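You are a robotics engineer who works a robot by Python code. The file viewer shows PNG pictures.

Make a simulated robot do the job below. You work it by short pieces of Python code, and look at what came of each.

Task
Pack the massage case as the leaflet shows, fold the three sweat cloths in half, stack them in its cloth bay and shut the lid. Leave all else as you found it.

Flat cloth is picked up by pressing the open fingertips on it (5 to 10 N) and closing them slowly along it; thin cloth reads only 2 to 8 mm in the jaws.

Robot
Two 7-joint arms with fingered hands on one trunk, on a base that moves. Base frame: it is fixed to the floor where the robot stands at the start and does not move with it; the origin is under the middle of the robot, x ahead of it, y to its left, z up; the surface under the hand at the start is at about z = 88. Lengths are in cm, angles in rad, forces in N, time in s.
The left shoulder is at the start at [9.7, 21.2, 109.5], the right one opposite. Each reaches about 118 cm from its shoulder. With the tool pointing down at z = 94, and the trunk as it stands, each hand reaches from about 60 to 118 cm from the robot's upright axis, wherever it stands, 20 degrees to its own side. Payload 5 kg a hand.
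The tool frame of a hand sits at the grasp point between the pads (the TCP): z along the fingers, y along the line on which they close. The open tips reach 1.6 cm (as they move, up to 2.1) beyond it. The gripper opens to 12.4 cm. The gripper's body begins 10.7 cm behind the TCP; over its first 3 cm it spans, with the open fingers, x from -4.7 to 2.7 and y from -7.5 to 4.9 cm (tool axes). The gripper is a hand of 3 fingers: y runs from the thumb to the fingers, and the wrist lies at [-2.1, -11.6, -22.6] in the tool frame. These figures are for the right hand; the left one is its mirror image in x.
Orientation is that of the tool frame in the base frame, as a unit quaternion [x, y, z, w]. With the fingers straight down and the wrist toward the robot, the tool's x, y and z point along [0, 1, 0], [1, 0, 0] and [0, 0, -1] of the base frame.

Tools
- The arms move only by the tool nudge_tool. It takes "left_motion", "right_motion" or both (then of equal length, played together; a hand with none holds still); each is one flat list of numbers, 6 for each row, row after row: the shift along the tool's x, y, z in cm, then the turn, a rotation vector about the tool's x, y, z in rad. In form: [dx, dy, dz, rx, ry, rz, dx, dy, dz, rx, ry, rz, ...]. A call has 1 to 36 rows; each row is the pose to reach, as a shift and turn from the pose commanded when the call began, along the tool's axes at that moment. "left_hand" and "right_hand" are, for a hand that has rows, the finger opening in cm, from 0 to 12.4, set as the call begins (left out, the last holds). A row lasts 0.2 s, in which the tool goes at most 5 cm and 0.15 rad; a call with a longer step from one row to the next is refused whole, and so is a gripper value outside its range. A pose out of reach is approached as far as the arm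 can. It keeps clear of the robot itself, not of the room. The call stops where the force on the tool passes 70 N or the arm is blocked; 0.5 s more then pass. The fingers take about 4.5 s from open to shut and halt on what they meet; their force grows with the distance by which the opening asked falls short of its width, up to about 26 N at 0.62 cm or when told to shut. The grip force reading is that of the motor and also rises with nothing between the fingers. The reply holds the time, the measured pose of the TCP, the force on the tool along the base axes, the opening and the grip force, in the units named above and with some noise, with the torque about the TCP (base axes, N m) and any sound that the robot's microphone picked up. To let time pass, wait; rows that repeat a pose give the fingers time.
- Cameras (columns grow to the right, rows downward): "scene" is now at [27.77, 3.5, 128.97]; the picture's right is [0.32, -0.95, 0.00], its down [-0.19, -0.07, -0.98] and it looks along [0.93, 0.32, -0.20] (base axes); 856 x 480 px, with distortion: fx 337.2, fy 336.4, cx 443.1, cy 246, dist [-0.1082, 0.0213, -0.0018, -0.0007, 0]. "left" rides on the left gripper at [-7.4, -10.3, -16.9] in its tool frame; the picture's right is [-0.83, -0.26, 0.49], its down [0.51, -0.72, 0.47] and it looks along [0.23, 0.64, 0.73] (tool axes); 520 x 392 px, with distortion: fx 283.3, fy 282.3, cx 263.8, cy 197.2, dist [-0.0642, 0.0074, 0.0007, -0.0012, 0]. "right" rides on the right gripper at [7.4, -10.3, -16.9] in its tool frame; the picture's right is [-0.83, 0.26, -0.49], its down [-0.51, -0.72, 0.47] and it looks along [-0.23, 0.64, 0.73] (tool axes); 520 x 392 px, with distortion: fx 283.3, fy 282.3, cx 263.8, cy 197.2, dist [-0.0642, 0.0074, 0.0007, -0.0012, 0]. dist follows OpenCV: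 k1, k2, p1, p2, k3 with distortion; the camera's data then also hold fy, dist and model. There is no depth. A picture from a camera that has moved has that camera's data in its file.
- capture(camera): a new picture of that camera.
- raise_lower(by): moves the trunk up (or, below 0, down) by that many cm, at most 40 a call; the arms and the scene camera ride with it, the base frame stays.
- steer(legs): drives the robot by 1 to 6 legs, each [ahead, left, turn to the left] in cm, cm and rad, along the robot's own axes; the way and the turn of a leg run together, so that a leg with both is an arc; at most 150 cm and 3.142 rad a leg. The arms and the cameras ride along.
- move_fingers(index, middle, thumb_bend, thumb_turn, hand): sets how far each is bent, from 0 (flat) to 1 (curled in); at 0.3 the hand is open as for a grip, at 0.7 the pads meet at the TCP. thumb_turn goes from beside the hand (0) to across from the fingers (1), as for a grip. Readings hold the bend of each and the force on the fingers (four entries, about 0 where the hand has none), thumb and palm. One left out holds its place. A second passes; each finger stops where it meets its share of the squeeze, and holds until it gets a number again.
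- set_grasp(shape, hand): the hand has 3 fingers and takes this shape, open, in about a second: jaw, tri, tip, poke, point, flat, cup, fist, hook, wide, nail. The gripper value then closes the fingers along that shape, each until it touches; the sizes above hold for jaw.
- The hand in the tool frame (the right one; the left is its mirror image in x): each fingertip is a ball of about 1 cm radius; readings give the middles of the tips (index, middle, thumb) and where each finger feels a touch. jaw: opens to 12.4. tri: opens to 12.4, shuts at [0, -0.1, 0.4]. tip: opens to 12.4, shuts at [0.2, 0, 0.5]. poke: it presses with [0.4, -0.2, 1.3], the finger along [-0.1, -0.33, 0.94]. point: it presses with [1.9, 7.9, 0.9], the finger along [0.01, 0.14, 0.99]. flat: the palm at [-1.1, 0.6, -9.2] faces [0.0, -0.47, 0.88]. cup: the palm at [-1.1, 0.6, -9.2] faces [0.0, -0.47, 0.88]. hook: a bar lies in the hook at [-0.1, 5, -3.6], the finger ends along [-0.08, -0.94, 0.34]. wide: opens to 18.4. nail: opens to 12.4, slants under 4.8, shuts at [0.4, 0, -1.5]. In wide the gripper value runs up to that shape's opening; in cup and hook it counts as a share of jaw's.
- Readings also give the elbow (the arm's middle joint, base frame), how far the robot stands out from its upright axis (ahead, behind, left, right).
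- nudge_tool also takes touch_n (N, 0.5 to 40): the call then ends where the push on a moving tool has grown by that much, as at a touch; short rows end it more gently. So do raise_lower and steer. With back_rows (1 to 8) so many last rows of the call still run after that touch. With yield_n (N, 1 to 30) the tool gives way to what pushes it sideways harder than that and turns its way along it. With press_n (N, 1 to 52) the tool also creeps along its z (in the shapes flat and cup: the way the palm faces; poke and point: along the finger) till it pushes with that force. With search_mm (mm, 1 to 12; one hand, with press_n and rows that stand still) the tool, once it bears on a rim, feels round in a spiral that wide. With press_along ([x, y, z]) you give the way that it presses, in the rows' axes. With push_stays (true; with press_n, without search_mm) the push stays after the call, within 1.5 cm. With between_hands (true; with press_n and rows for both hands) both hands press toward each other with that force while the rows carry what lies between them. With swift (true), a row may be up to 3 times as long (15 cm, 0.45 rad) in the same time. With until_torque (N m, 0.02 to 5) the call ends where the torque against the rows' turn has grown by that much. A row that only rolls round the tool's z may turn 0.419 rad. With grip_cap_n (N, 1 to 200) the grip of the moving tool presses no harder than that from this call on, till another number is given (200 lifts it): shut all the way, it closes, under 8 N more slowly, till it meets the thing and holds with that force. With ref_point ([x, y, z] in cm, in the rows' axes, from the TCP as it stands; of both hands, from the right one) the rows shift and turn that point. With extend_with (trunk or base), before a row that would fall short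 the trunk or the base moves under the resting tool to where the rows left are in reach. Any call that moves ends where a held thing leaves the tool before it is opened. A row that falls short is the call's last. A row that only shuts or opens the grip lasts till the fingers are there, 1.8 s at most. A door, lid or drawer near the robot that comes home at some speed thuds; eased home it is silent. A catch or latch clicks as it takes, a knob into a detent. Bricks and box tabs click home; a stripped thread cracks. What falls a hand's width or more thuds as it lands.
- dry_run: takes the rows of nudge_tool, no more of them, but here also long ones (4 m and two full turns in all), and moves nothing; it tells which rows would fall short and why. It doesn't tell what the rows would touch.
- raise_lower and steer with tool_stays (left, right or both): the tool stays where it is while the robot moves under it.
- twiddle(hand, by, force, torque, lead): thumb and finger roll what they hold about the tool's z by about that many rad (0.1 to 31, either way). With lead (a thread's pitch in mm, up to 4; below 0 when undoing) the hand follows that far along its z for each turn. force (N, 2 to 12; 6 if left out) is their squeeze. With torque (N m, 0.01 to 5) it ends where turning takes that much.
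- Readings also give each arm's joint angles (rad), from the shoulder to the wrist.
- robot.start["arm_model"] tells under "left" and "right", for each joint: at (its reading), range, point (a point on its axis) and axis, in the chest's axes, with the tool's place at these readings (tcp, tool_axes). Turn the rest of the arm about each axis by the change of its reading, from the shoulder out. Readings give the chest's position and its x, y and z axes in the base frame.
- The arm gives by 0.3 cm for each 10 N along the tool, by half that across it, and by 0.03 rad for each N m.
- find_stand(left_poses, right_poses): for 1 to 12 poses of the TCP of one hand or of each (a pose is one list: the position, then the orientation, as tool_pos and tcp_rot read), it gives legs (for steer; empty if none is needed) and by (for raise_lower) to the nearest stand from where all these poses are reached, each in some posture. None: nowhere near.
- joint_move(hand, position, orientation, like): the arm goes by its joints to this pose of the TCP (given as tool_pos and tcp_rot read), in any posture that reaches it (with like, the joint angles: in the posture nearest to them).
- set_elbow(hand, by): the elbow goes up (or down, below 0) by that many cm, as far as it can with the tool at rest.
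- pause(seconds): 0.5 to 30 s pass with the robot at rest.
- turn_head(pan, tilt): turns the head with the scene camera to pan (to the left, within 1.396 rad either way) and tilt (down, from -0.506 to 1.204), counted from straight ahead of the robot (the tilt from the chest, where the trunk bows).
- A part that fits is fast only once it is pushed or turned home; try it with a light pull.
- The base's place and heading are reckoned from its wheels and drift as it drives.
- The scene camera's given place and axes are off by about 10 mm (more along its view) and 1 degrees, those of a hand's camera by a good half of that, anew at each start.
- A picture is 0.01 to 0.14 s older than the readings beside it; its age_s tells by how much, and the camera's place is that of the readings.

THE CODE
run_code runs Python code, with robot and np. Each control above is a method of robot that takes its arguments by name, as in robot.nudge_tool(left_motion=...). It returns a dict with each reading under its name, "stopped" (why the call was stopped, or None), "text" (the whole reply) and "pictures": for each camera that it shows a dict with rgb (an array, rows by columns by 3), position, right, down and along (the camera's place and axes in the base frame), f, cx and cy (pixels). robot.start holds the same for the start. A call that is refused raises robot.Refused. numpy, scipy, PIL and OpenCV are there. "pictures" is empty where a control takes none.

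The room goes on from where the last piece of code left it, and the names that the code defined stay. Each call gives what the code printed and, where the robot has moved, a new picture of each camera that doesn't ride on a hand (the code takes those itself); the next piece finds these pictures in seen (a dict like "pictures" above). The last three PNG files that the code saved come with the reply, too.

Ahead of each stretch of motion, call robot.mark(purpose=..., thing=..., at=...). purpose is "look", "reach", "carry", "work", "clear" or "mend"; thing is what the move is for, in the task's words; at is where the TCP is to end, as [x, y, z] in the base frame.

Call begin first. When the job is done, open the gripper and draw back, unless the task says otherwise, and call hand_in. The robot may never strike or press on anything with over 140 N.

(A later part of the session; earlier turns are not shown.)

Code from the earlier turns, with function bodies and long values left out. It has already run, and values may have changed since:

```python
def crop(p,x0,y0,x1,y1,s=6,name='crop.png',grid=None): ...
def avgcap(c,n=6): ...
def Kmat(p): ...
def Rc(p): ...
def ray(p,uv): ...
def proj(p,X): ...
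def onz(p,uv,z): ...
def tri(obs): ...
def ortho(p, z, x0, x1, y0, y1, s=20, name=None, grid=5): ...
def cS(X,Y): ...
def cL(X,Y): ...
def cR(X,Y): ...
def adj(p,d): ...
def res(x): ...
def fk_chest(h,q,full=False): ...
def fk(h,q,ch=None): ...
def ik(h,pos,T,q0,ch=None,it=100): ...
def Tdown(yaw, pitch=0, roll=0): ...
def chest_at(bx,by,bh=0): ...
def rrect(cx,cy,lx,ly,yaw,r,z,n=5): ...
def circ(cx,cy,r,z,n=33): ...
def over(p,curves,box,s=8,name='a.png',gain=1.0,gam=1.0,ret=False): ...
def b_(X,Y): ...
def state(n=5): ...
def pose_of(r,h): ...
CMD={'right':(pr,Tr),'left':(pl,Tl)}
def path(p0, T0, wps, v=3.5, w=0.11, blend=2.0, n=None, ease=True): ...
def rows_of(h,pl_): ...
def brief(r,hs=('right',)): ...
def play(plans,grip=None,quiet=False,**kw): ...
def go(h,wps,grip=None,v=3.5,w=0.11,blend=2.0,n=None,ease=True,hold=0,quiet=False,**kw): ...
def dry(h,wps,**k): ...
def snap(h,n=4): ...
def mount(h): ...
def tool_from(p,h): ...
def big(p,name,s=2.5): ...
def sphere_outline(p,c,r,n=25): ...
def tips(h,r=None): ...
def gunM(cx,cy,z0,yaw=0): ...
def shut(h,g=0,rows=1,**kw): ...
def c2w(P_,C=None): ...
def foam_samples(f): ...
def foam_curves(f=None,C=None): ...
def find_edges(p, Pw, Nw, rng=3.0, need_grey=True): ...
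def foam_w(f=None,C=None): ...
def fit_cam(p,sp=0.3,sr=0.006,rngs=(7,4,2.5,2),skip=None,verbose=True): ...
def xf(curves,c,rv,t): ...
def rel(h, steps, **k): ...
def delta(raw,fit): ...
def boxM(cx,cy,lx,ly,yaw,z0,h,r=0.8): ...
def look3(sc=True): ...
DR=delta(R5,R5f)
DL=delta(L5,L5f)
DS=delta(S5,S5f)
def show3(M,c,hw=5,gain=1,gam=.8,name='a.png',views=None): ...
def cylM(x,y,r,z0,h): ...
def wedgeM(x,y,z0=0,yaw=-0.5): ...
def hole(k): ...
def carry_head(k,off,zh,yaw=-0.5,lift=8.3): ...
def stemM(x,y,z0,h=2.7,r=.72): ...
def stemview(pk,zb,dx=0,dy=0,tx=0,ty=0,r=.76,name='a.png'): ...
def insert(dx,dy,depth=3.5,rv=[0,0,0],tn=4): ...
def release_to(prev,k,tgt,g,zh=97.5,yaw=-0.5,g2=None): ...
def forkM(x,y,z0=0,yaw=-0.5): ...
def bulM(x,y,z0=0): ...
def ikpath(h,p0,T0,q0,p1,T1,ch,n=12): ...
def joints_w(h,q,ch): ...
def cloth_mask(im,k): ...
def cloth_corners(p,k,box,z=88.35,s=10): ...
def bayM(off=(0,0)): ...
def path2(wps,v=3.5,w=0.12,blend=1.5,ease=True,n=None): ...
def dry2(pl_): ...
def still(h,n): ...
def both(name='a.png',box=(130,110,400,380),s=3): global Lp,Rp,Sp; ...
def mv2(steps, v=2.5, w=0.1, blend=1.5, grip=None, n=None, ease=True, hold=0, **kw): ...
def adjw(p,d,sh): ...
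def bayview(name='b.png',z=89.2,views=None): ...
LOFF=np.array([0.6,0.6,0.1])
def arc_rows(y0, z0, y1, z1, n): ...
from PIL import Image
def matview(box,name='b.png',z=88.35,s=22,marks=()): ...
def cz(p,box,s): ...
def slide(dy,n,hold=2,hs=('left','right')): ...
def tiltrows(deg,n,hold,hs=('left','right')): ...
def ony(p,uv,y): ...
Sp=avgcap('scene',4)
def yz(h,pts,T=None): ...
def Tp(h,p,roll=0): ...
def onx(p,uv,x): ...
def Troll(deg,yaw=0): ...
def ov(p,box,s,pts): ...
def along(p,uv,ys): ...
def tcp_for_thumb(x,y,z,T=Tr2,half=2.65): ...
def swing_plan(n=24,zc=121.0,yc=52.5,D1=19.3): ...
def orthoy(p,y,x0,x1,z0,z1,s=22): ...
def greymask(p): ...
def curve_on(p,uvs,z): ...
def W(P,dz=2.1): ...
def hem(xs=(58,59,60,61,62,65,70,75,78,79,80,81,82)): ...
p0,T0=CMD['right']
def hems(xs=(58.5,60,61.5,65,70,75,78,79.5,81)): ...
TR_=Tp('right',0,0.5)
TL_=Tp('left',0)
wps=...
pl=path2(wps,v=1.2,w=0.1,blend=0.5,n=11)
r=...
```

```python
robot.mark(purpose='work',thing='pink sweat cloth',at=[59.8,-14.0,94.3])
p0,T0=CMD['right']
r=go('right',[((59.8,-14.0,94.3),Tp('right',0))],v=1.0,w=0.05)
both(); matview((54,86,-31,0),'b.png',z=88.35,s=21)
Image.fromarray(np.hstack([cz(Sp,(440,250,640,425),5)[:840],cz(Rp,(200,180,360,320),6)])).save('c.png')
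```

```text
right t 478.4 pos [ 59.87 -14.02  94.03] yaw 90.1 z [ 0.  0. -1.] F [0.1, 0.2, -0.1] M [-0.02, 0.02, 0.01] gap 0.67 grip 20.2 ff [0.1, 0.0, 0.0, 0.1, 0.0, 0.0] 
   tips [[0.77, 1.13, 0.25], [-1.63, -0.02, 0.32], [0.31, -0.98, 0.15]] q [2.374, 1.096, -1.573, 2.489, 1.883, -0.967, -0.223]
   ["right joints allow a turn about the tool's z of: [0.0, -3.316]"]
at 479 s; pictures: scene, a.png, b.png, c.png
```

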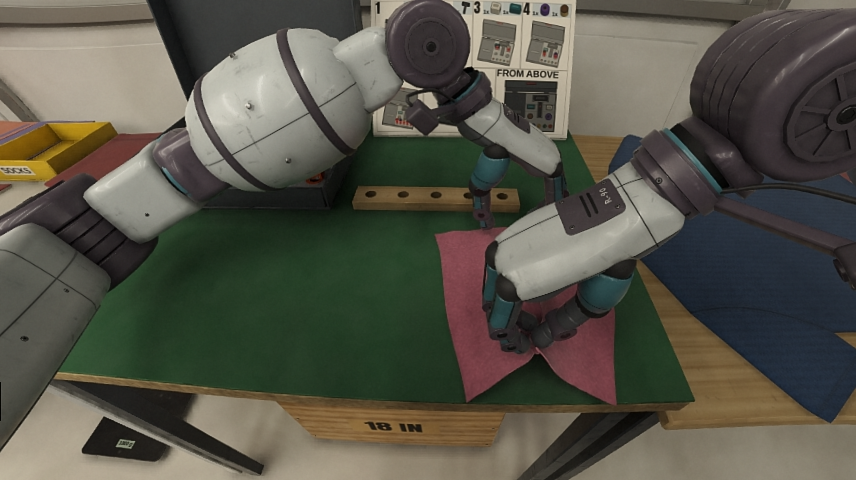

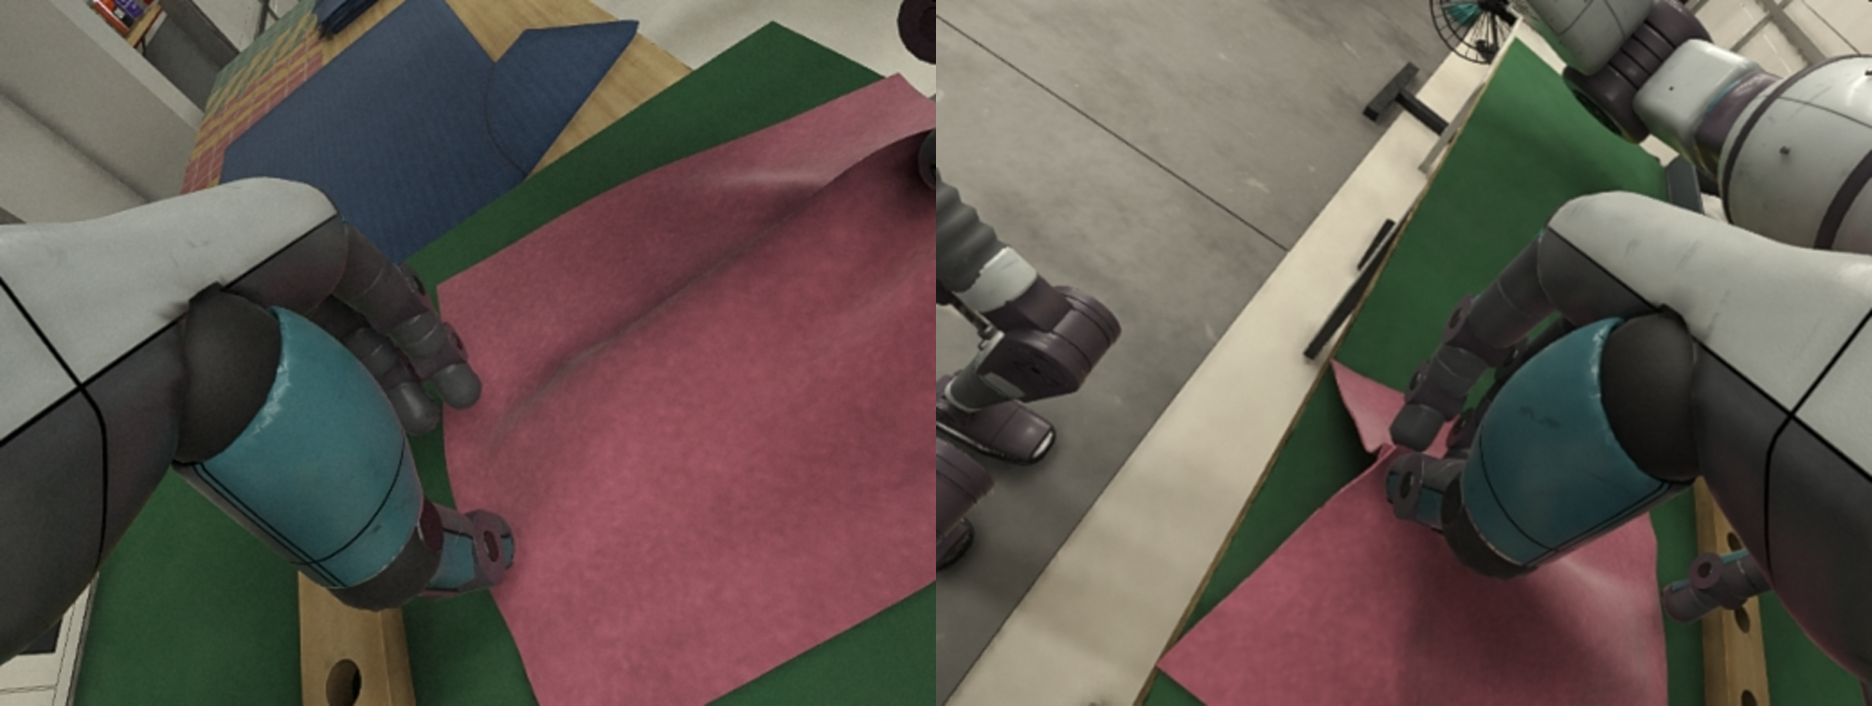

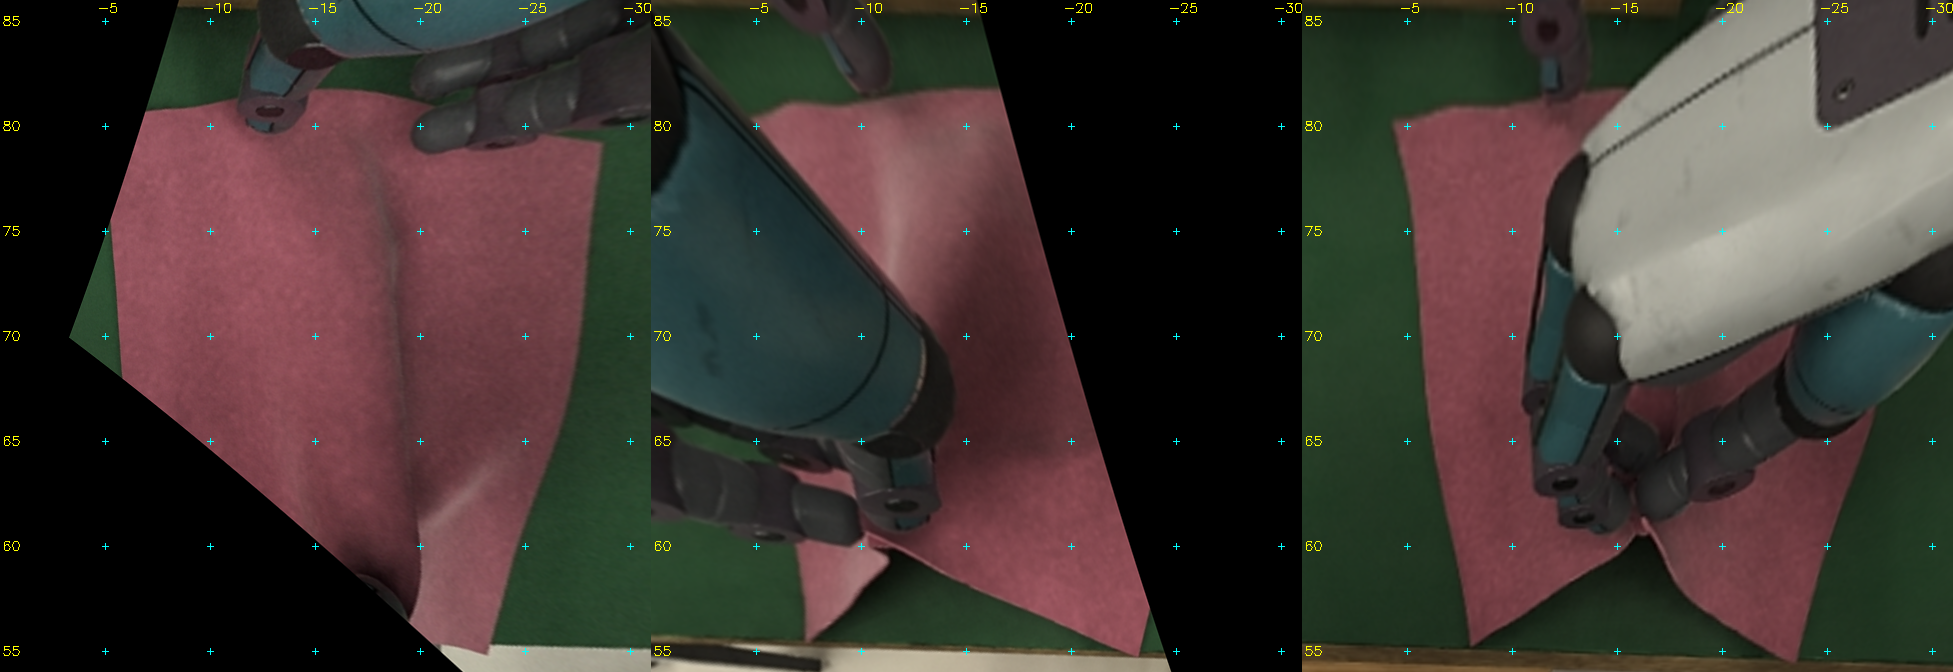

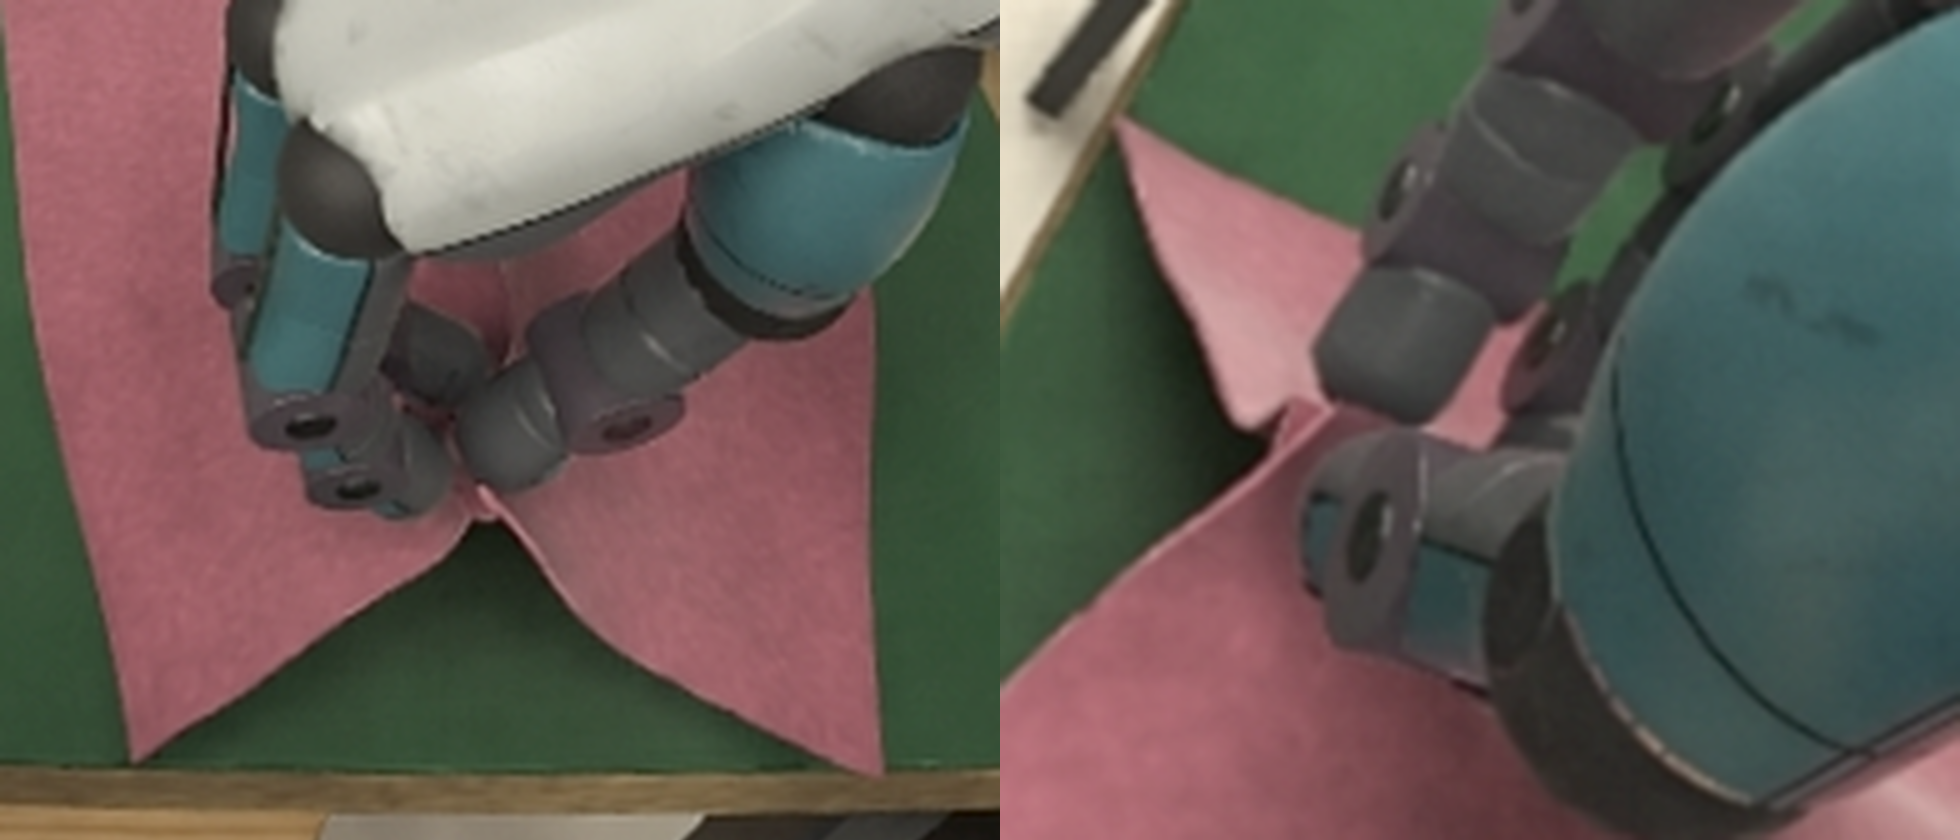

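```python
robot.mark(purpose='reach',thing='pink sweat cloth',at=[79.3,-15.0,89.6])
TL_=Tp('left',0)
r=go('left',[((79.4,-15.0,90.7),TL_),((79.3,-15.0,89.8),TL_)],grip=4.0,v=0.6,w=0.05,blend=0.3,n=4,grip_cap_n=200)
r=play({'left':still('left',5)},press_n=8); print(tips('left').round(2))
if r['left_contact_force'][2]>4.0:
    r=play({'left':still('left',6)},grip=0,press_n=7,grip_cap_n=20); print(tips('left').round(2))
both(); matview((54,86,-31,0),'b.png',z=88.35,s=21)
Image.fromarray(np.hstack([cz(Lp,(200,180,360,320),6),cz(Rp,(360,252,520,392),6)])).save('c.png')
```

```text
left t 479.8 pos [ 79.27 -15.    89.82] yaw -89.7 z [-0.01 -0.   -1.  ] F [-0.6, -0.2, 0.0] M [0.0, -0.09, 0.05] gap 4.12 grip 0.0 ff [0.1, 0.0, 0.0, 0.1, 0.0, 0.0] 
   tips [[-0.77, 2.9, 0.55], [1.5, 3.01, 0.42], [0.04, -3.07, 0.3]] q [1.894, 0.539, -1.161, 1.937, 1.571, -1.267, -0.237]
   ["left joints allow a turn about the tool's z of: [2.967, -1.745]"]
left t 481.0 pos [ 79.21 -15.02  89.66] yaw -89.7 z [-0.  0. -1.] F [0.3, 0.1, 8.4] M [0.06, -0.12, 0.09] gap 3.84 grip 0.0 ff [0.1, 0.0, 0.0, 0.0, 0.3, 0.0] 
   tips [[-0.91, 2.91, 0.55], [1.63, 2.97, 0.46], [0.04, -3.05, 0.43]] q [1.892, 0.538, -1.162, 1.937, 1.566, -1.267, -0.236]
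   ["left joints allow a turn about the tool's z of: [2.967, -1.745]", 'left_touch: [-, -, [-0.49, -3.51, 1.74]]']
[[ 78.32 -17.93  89.11]
 [ 80.86 -17.98  89.19]
 [ 79.23 -11.97  89.24]]
left t 484.5 pos [ 79.02 -15.    89.52] yaw -89.7 z [-0.01 -0.   -1.  ] F [-4.6, 0.7, 6.0] M [0.02, -0.06, 0.05] gap 0.0 grip 20.5 ff [1.4, 0.0, 0.0, 0.1, 1.0, 0.0] 
   tips [[-0.6, 0.29, 0.46], [1.52, 0.42, 0.15], [0.44, -1.2, 0.19]] q [1.887, 0.539, -1.161, 1.939, 1.567, -1.265, -0.237]
   ["left joints allow a turn about the tool's z of: [2.967, -1.745]", 'left_touch: [[-0.98, 0.49, 1.5], -, [0.03, -1.69, 1.57]]']
[[ 78.42 -15.29  89.06]
 [ 80.54 -15.41  89.36]
 [ 79.45 -13.8   89.33]]
at 485 s; pictures: scene, a.png, b.png, c.png
```

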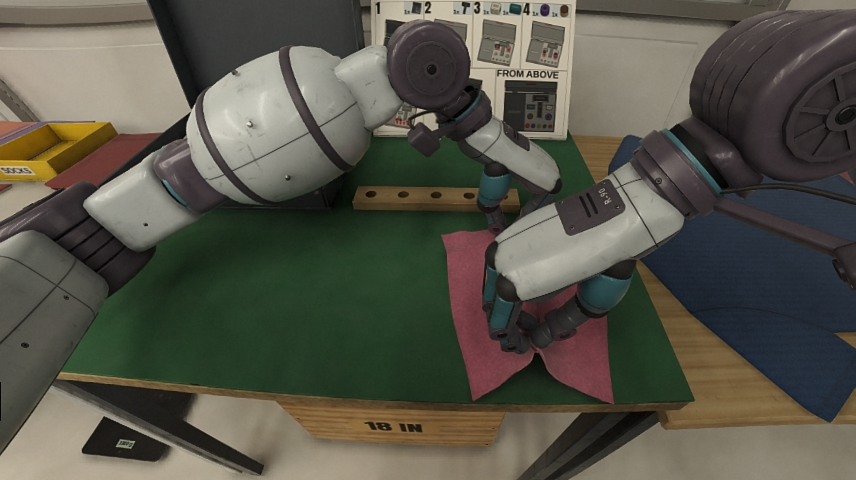

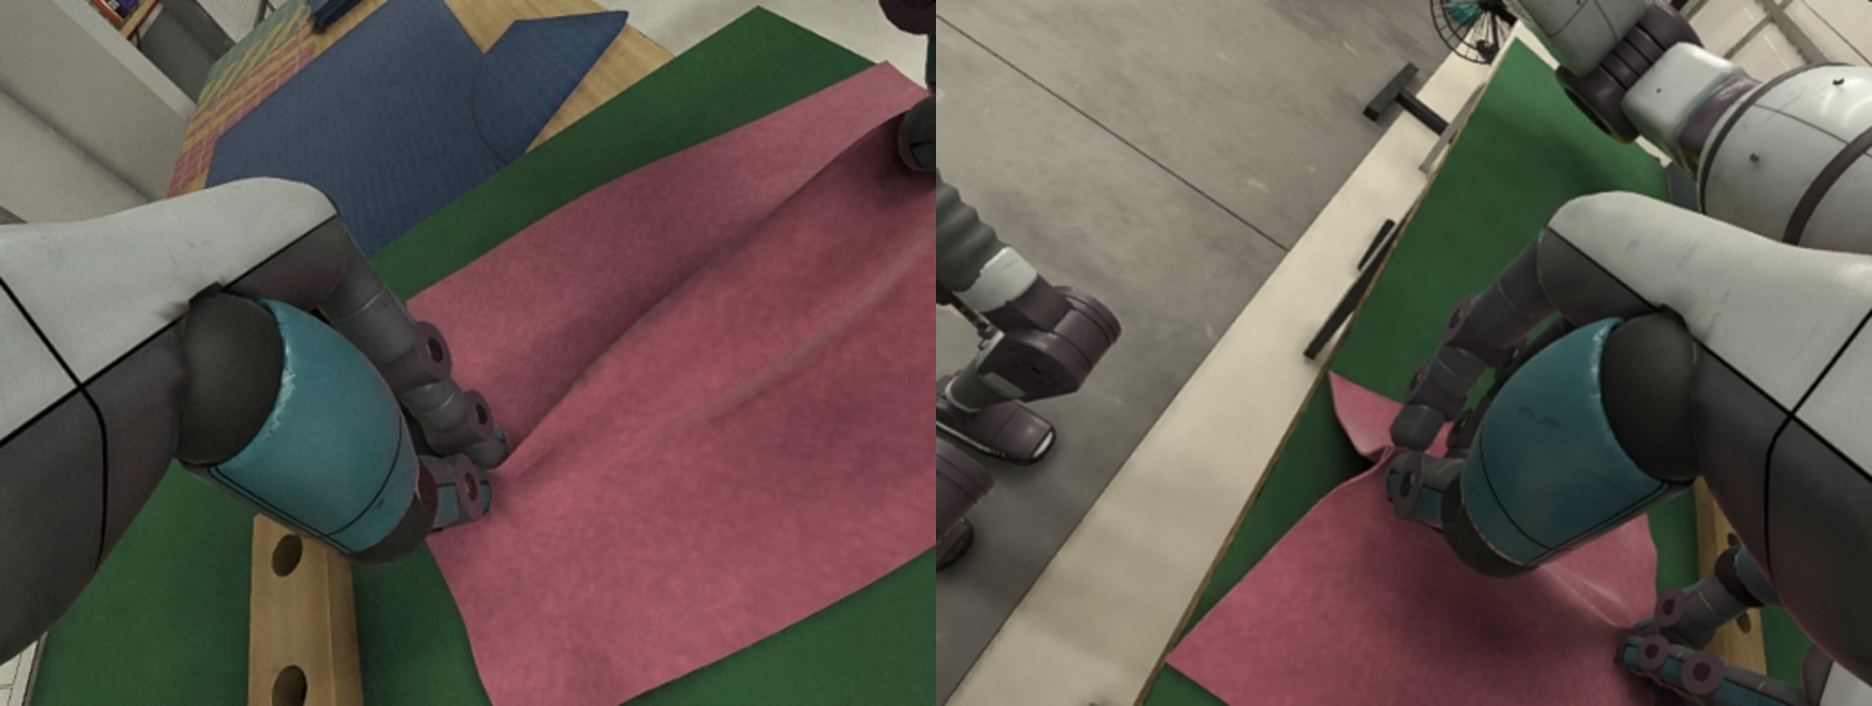

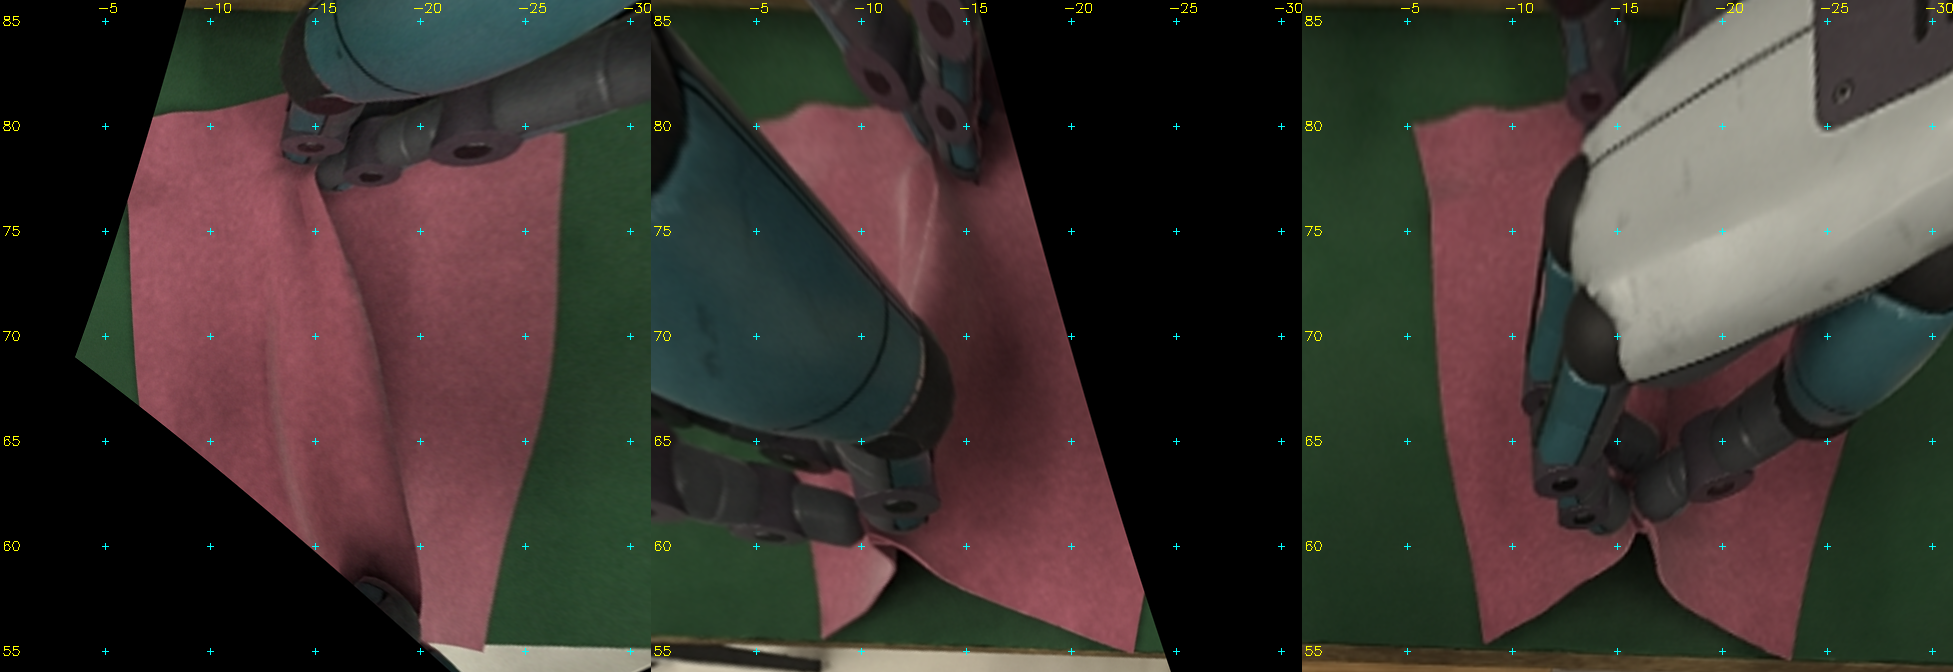

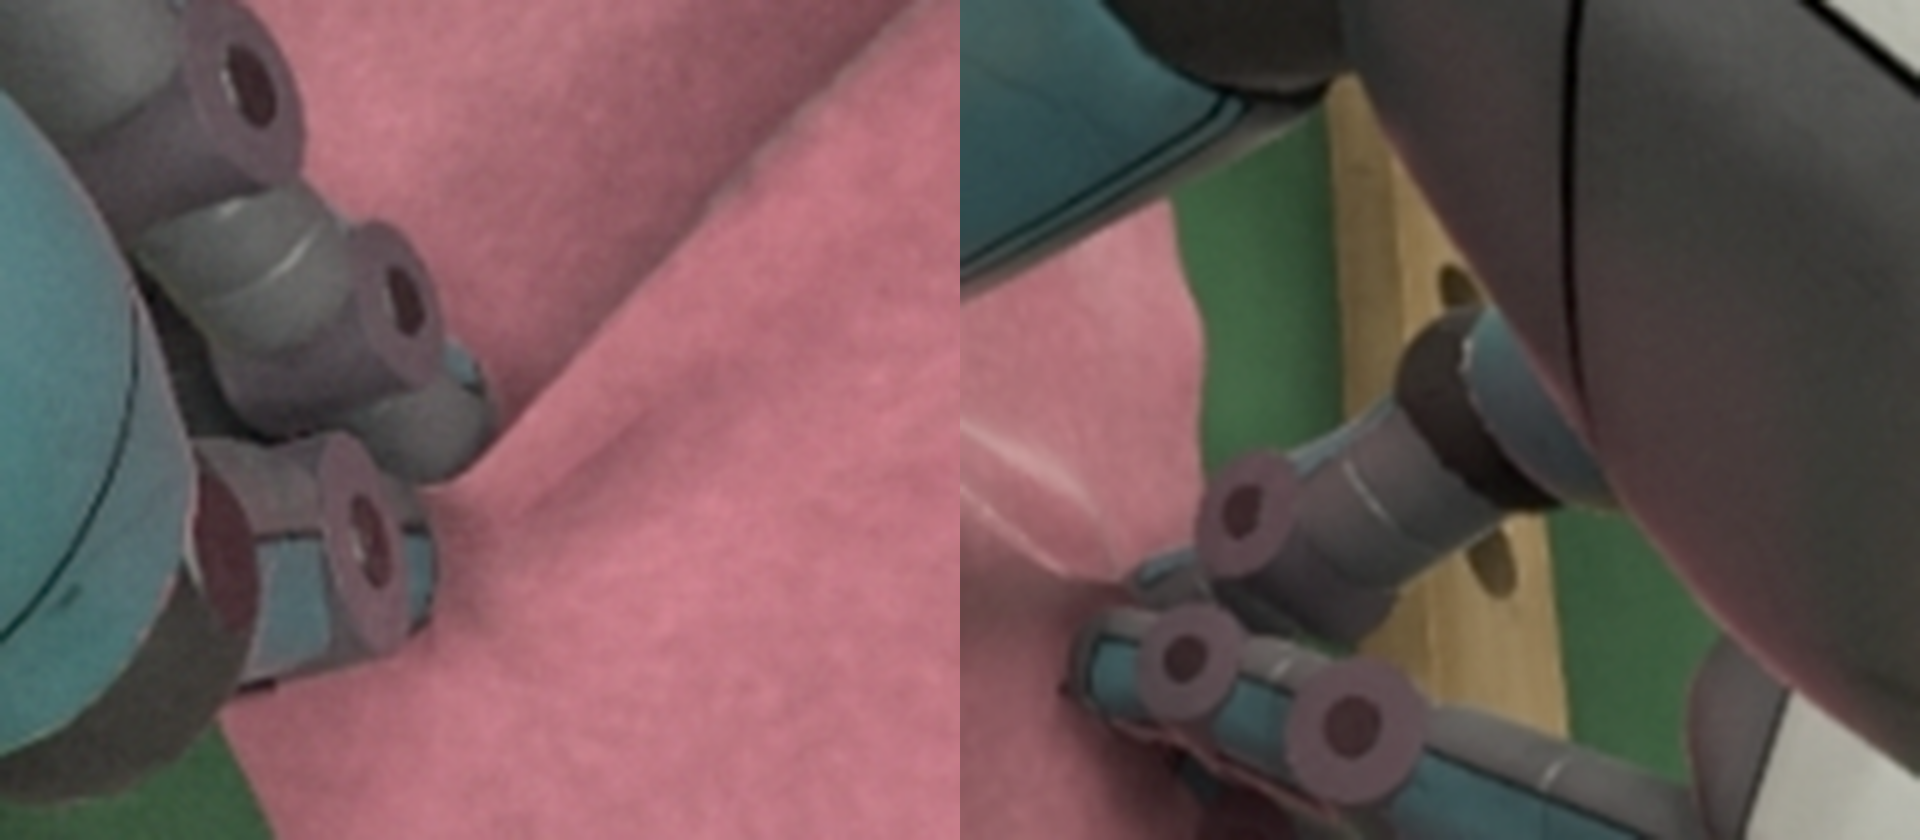

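```python
robot.mark(purpose='work',thing='pink sweat cloth',at=[79.1,-14.6,94.2])
r=go('left',[((79.0,-14.9,91.5),Tp('left',0)),((79.1,-14.6,94.2),Tp('left',0))],v=0.9,w=0.05,blend=0.4)
both(); matview((54,86,-31,0),'b.png',z=88.35,s=21)
Image.fromarray(np.hstack([cz(Lp,(200,180,360,320),6),cz(Rp,(360,252,520,392),6)])).save('c.png')
```

```text
left t 487.0 pos [ 79.26 -14.59  93.89] yaw -90.2 z [ 0. -0. -1.] F [-0.7, -0.2, -0.4] M [-0.01, -0.07, 0.01] gap 0.0 grip 20.1 ff [0.0, 0.1, 0.0, 0.0, 0.0, 0.0] 
   tips [[-1.04, -0.05, 0.26], [1.46, 0.29, 0.31], [0.21, -1.16, 0.34]] q [1.936, 0.532, -1.119, 1.934, 1.614, -1.314, -0.23]
   ["left joints allow a turn about the tool's z of: [2.793, -1.92]"]
at 487 s; pictures: scene, a.png, b.png, c.png
```

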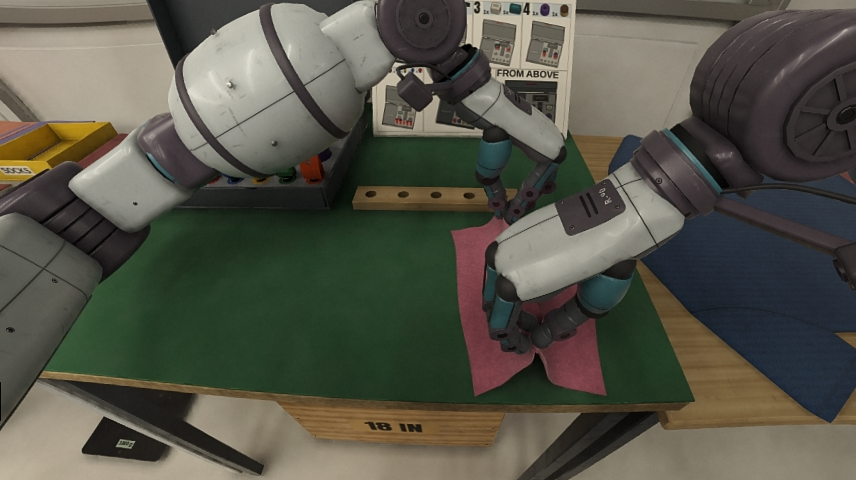

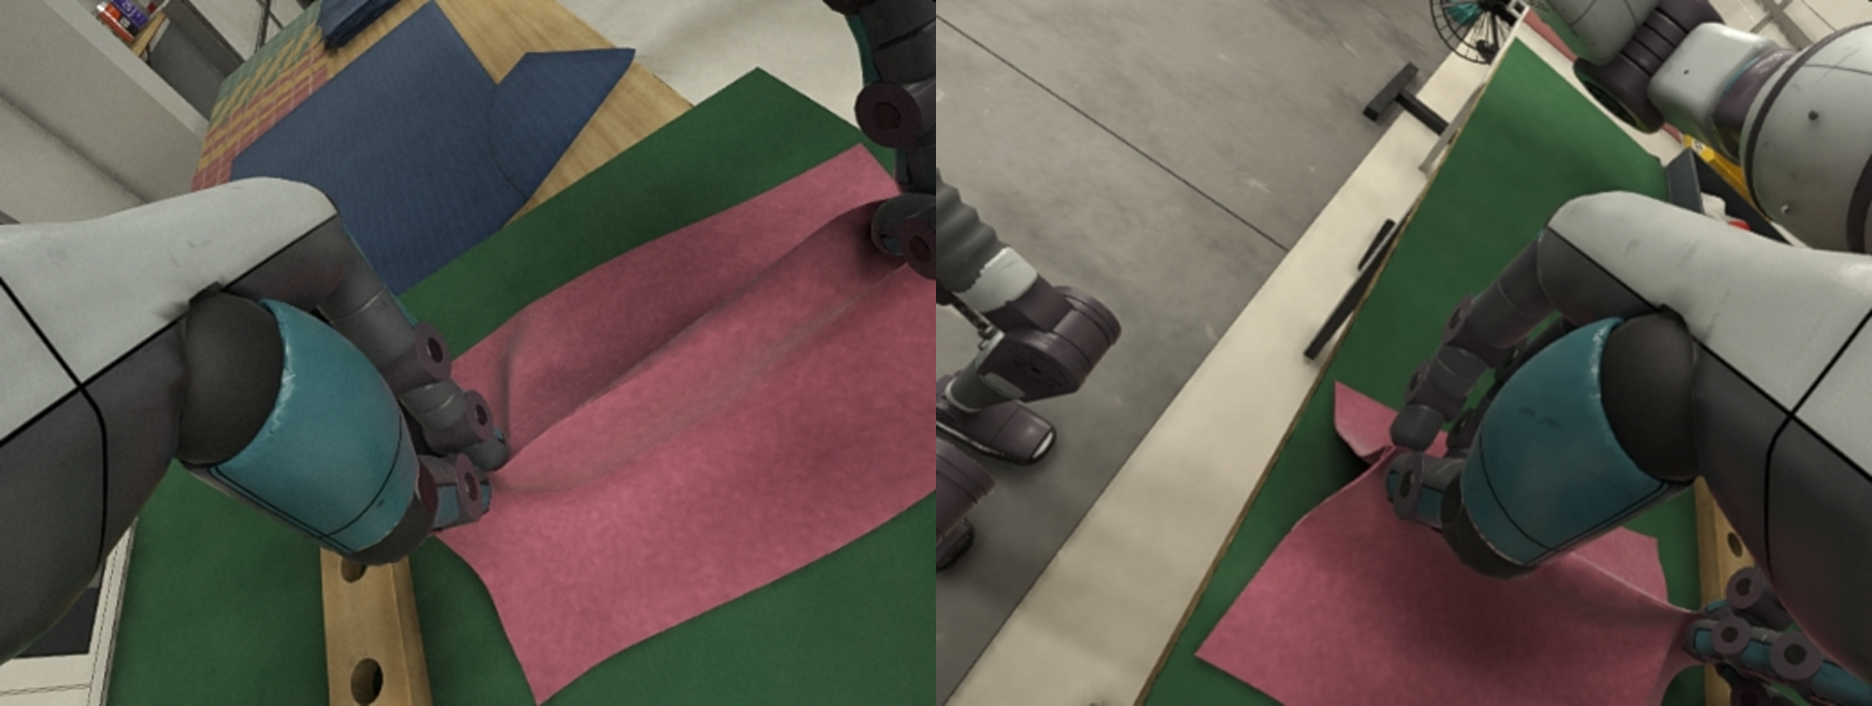

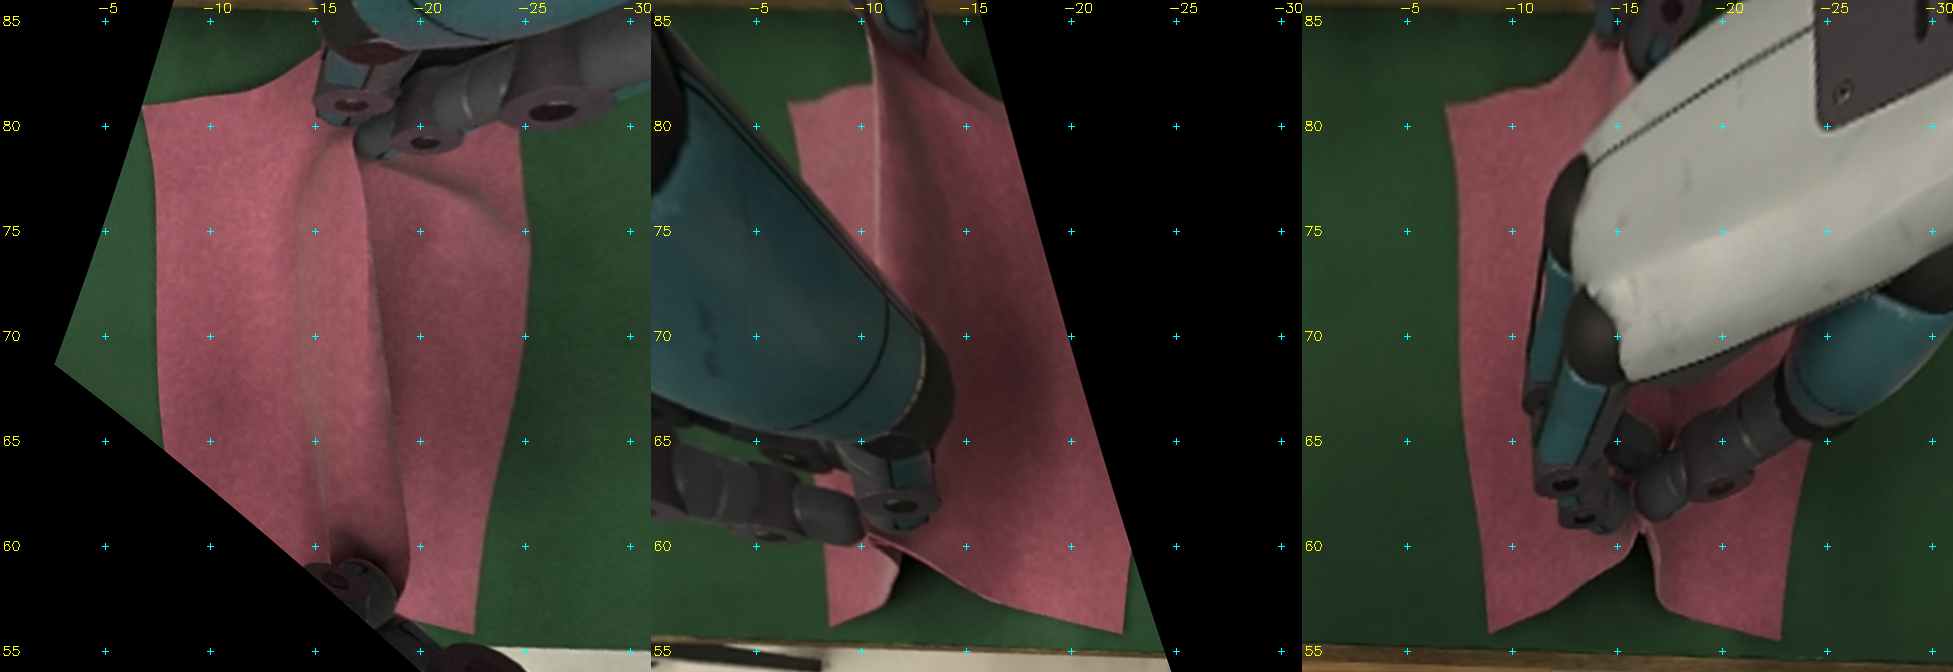

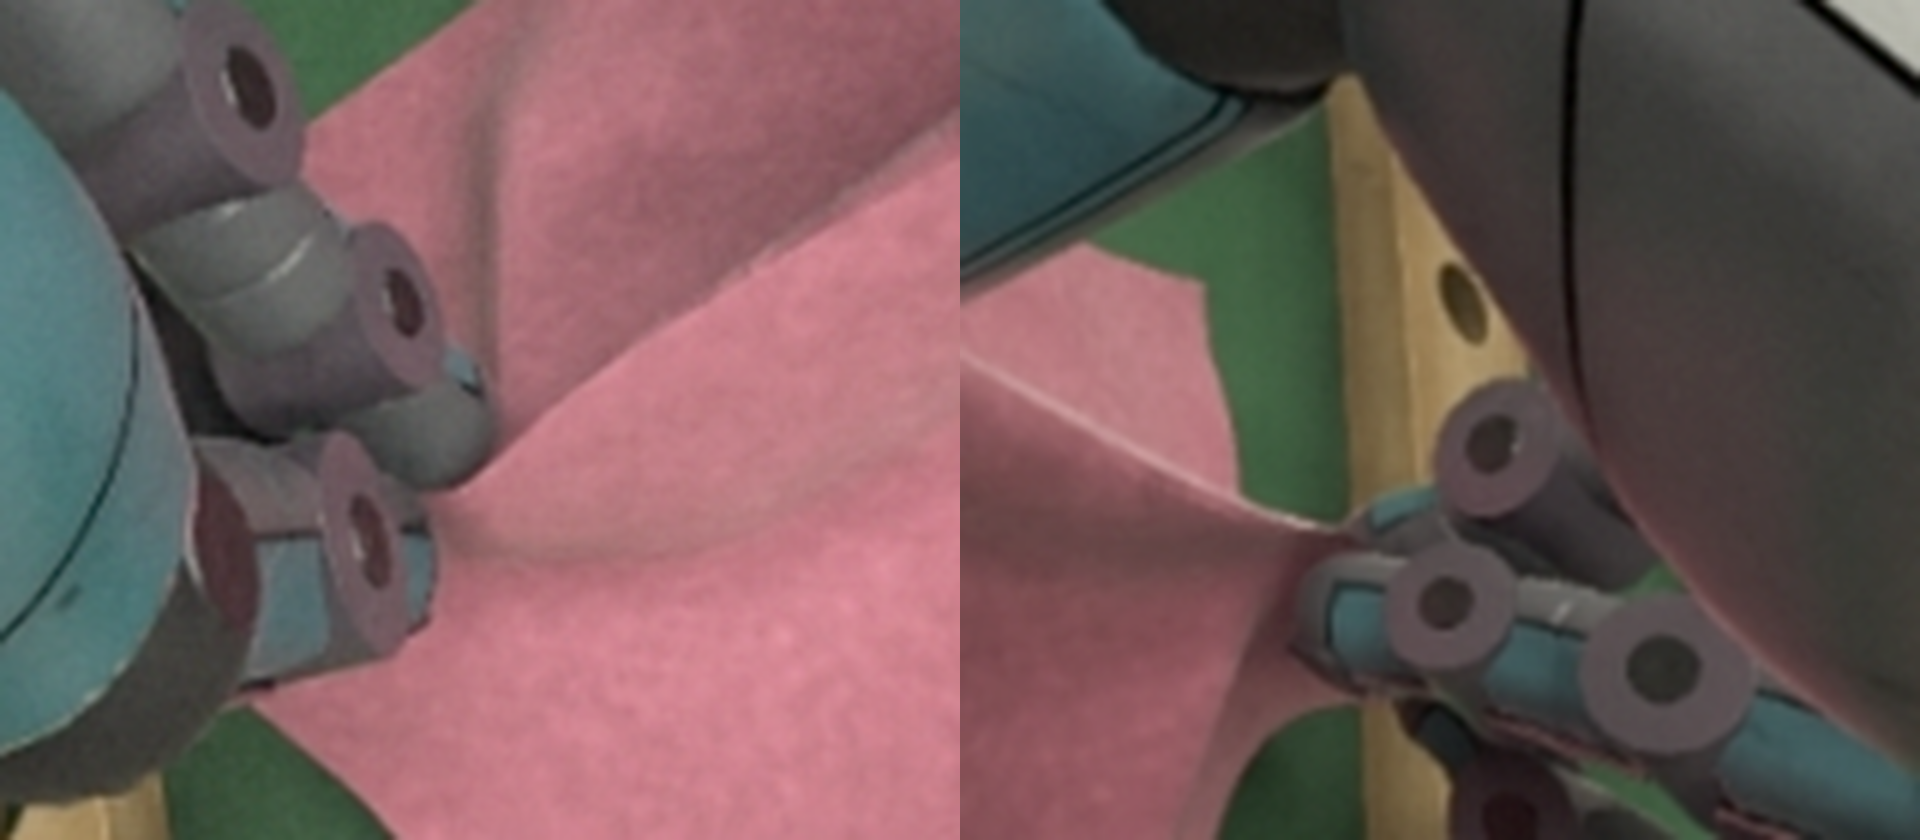

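```python
robot.mark(purpose='work',thing='pink sweat cloth',at=[61.0,-11.0,108.5])
wps={'right':[((60.0,-14.0,100.5),Tp('right',0)),((61.0,-11.0,108.5),Tp('right',0))],
     'left':[((79.4,-14.0,100.5),Tp('left',0)),((80.4,-10.6,108.5),Tp('left',0))]}
pl=path2(wps,v=1.5,w=0.05,blend=1.5); r=play(pl)
both()
La,Ra,Sa=adjw(Lp,DL,LOFF),adj(Rp,DR),adj(Sp,DS)
Image.fromarray(np.hstack([orthoy(p,-11,53,87,88,112) for p in (La,Ra)])).save('e.png')
Image.fromarray(cz(Sp,(400,130,640,370),4)).save('c.png')
```

```text
right t 490.5 pos [ 61.02 -11.02 108.43] yaw 90.2 z [-0.  0. -1.] F [0.8, 0.3, -0.5] M [0.02, -0.02, 0.01] gap 0.67 grip 19.7 ff [0.0, 0.0, 0.0, 0.0, 0.0, 0.0] 
   tips [[0.77, 1.13, 0.25], [-1.63, -0.02, 0.32], [0.31, -0.91, -0.02]] q [2.58, 0.969, -1.426, 2.335, 2.161, -1.103, -0.169]
left t 490.5 pos [ 80.53 -10.66 108.45] yaw -89.8 z [ 0. -0. -1.] F [-1.7, -0.2, -0.4] M [-0.01, -0.1, 0.05] gap 0.0 grip 19.9 ff [0.0, 0.0, 0.2, 0.0, 0.1, 0.0] 
   tips [[-1.04, -0.05, 0.26], [1.51, 0.46, 0.31], [0.34, -1.23, 0.25]] q [2.112, 0.538, -1.0, 1.836, 1.805, -1.471, -0.227]
   ["left joints allow a turn about the tool's z of: [2.618, -3.316]", "right joints allow a turn about the tool's z of: [0.698, -3.142]"]
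at 491 s; pictures: scene, a.png, e.png, c.png
```

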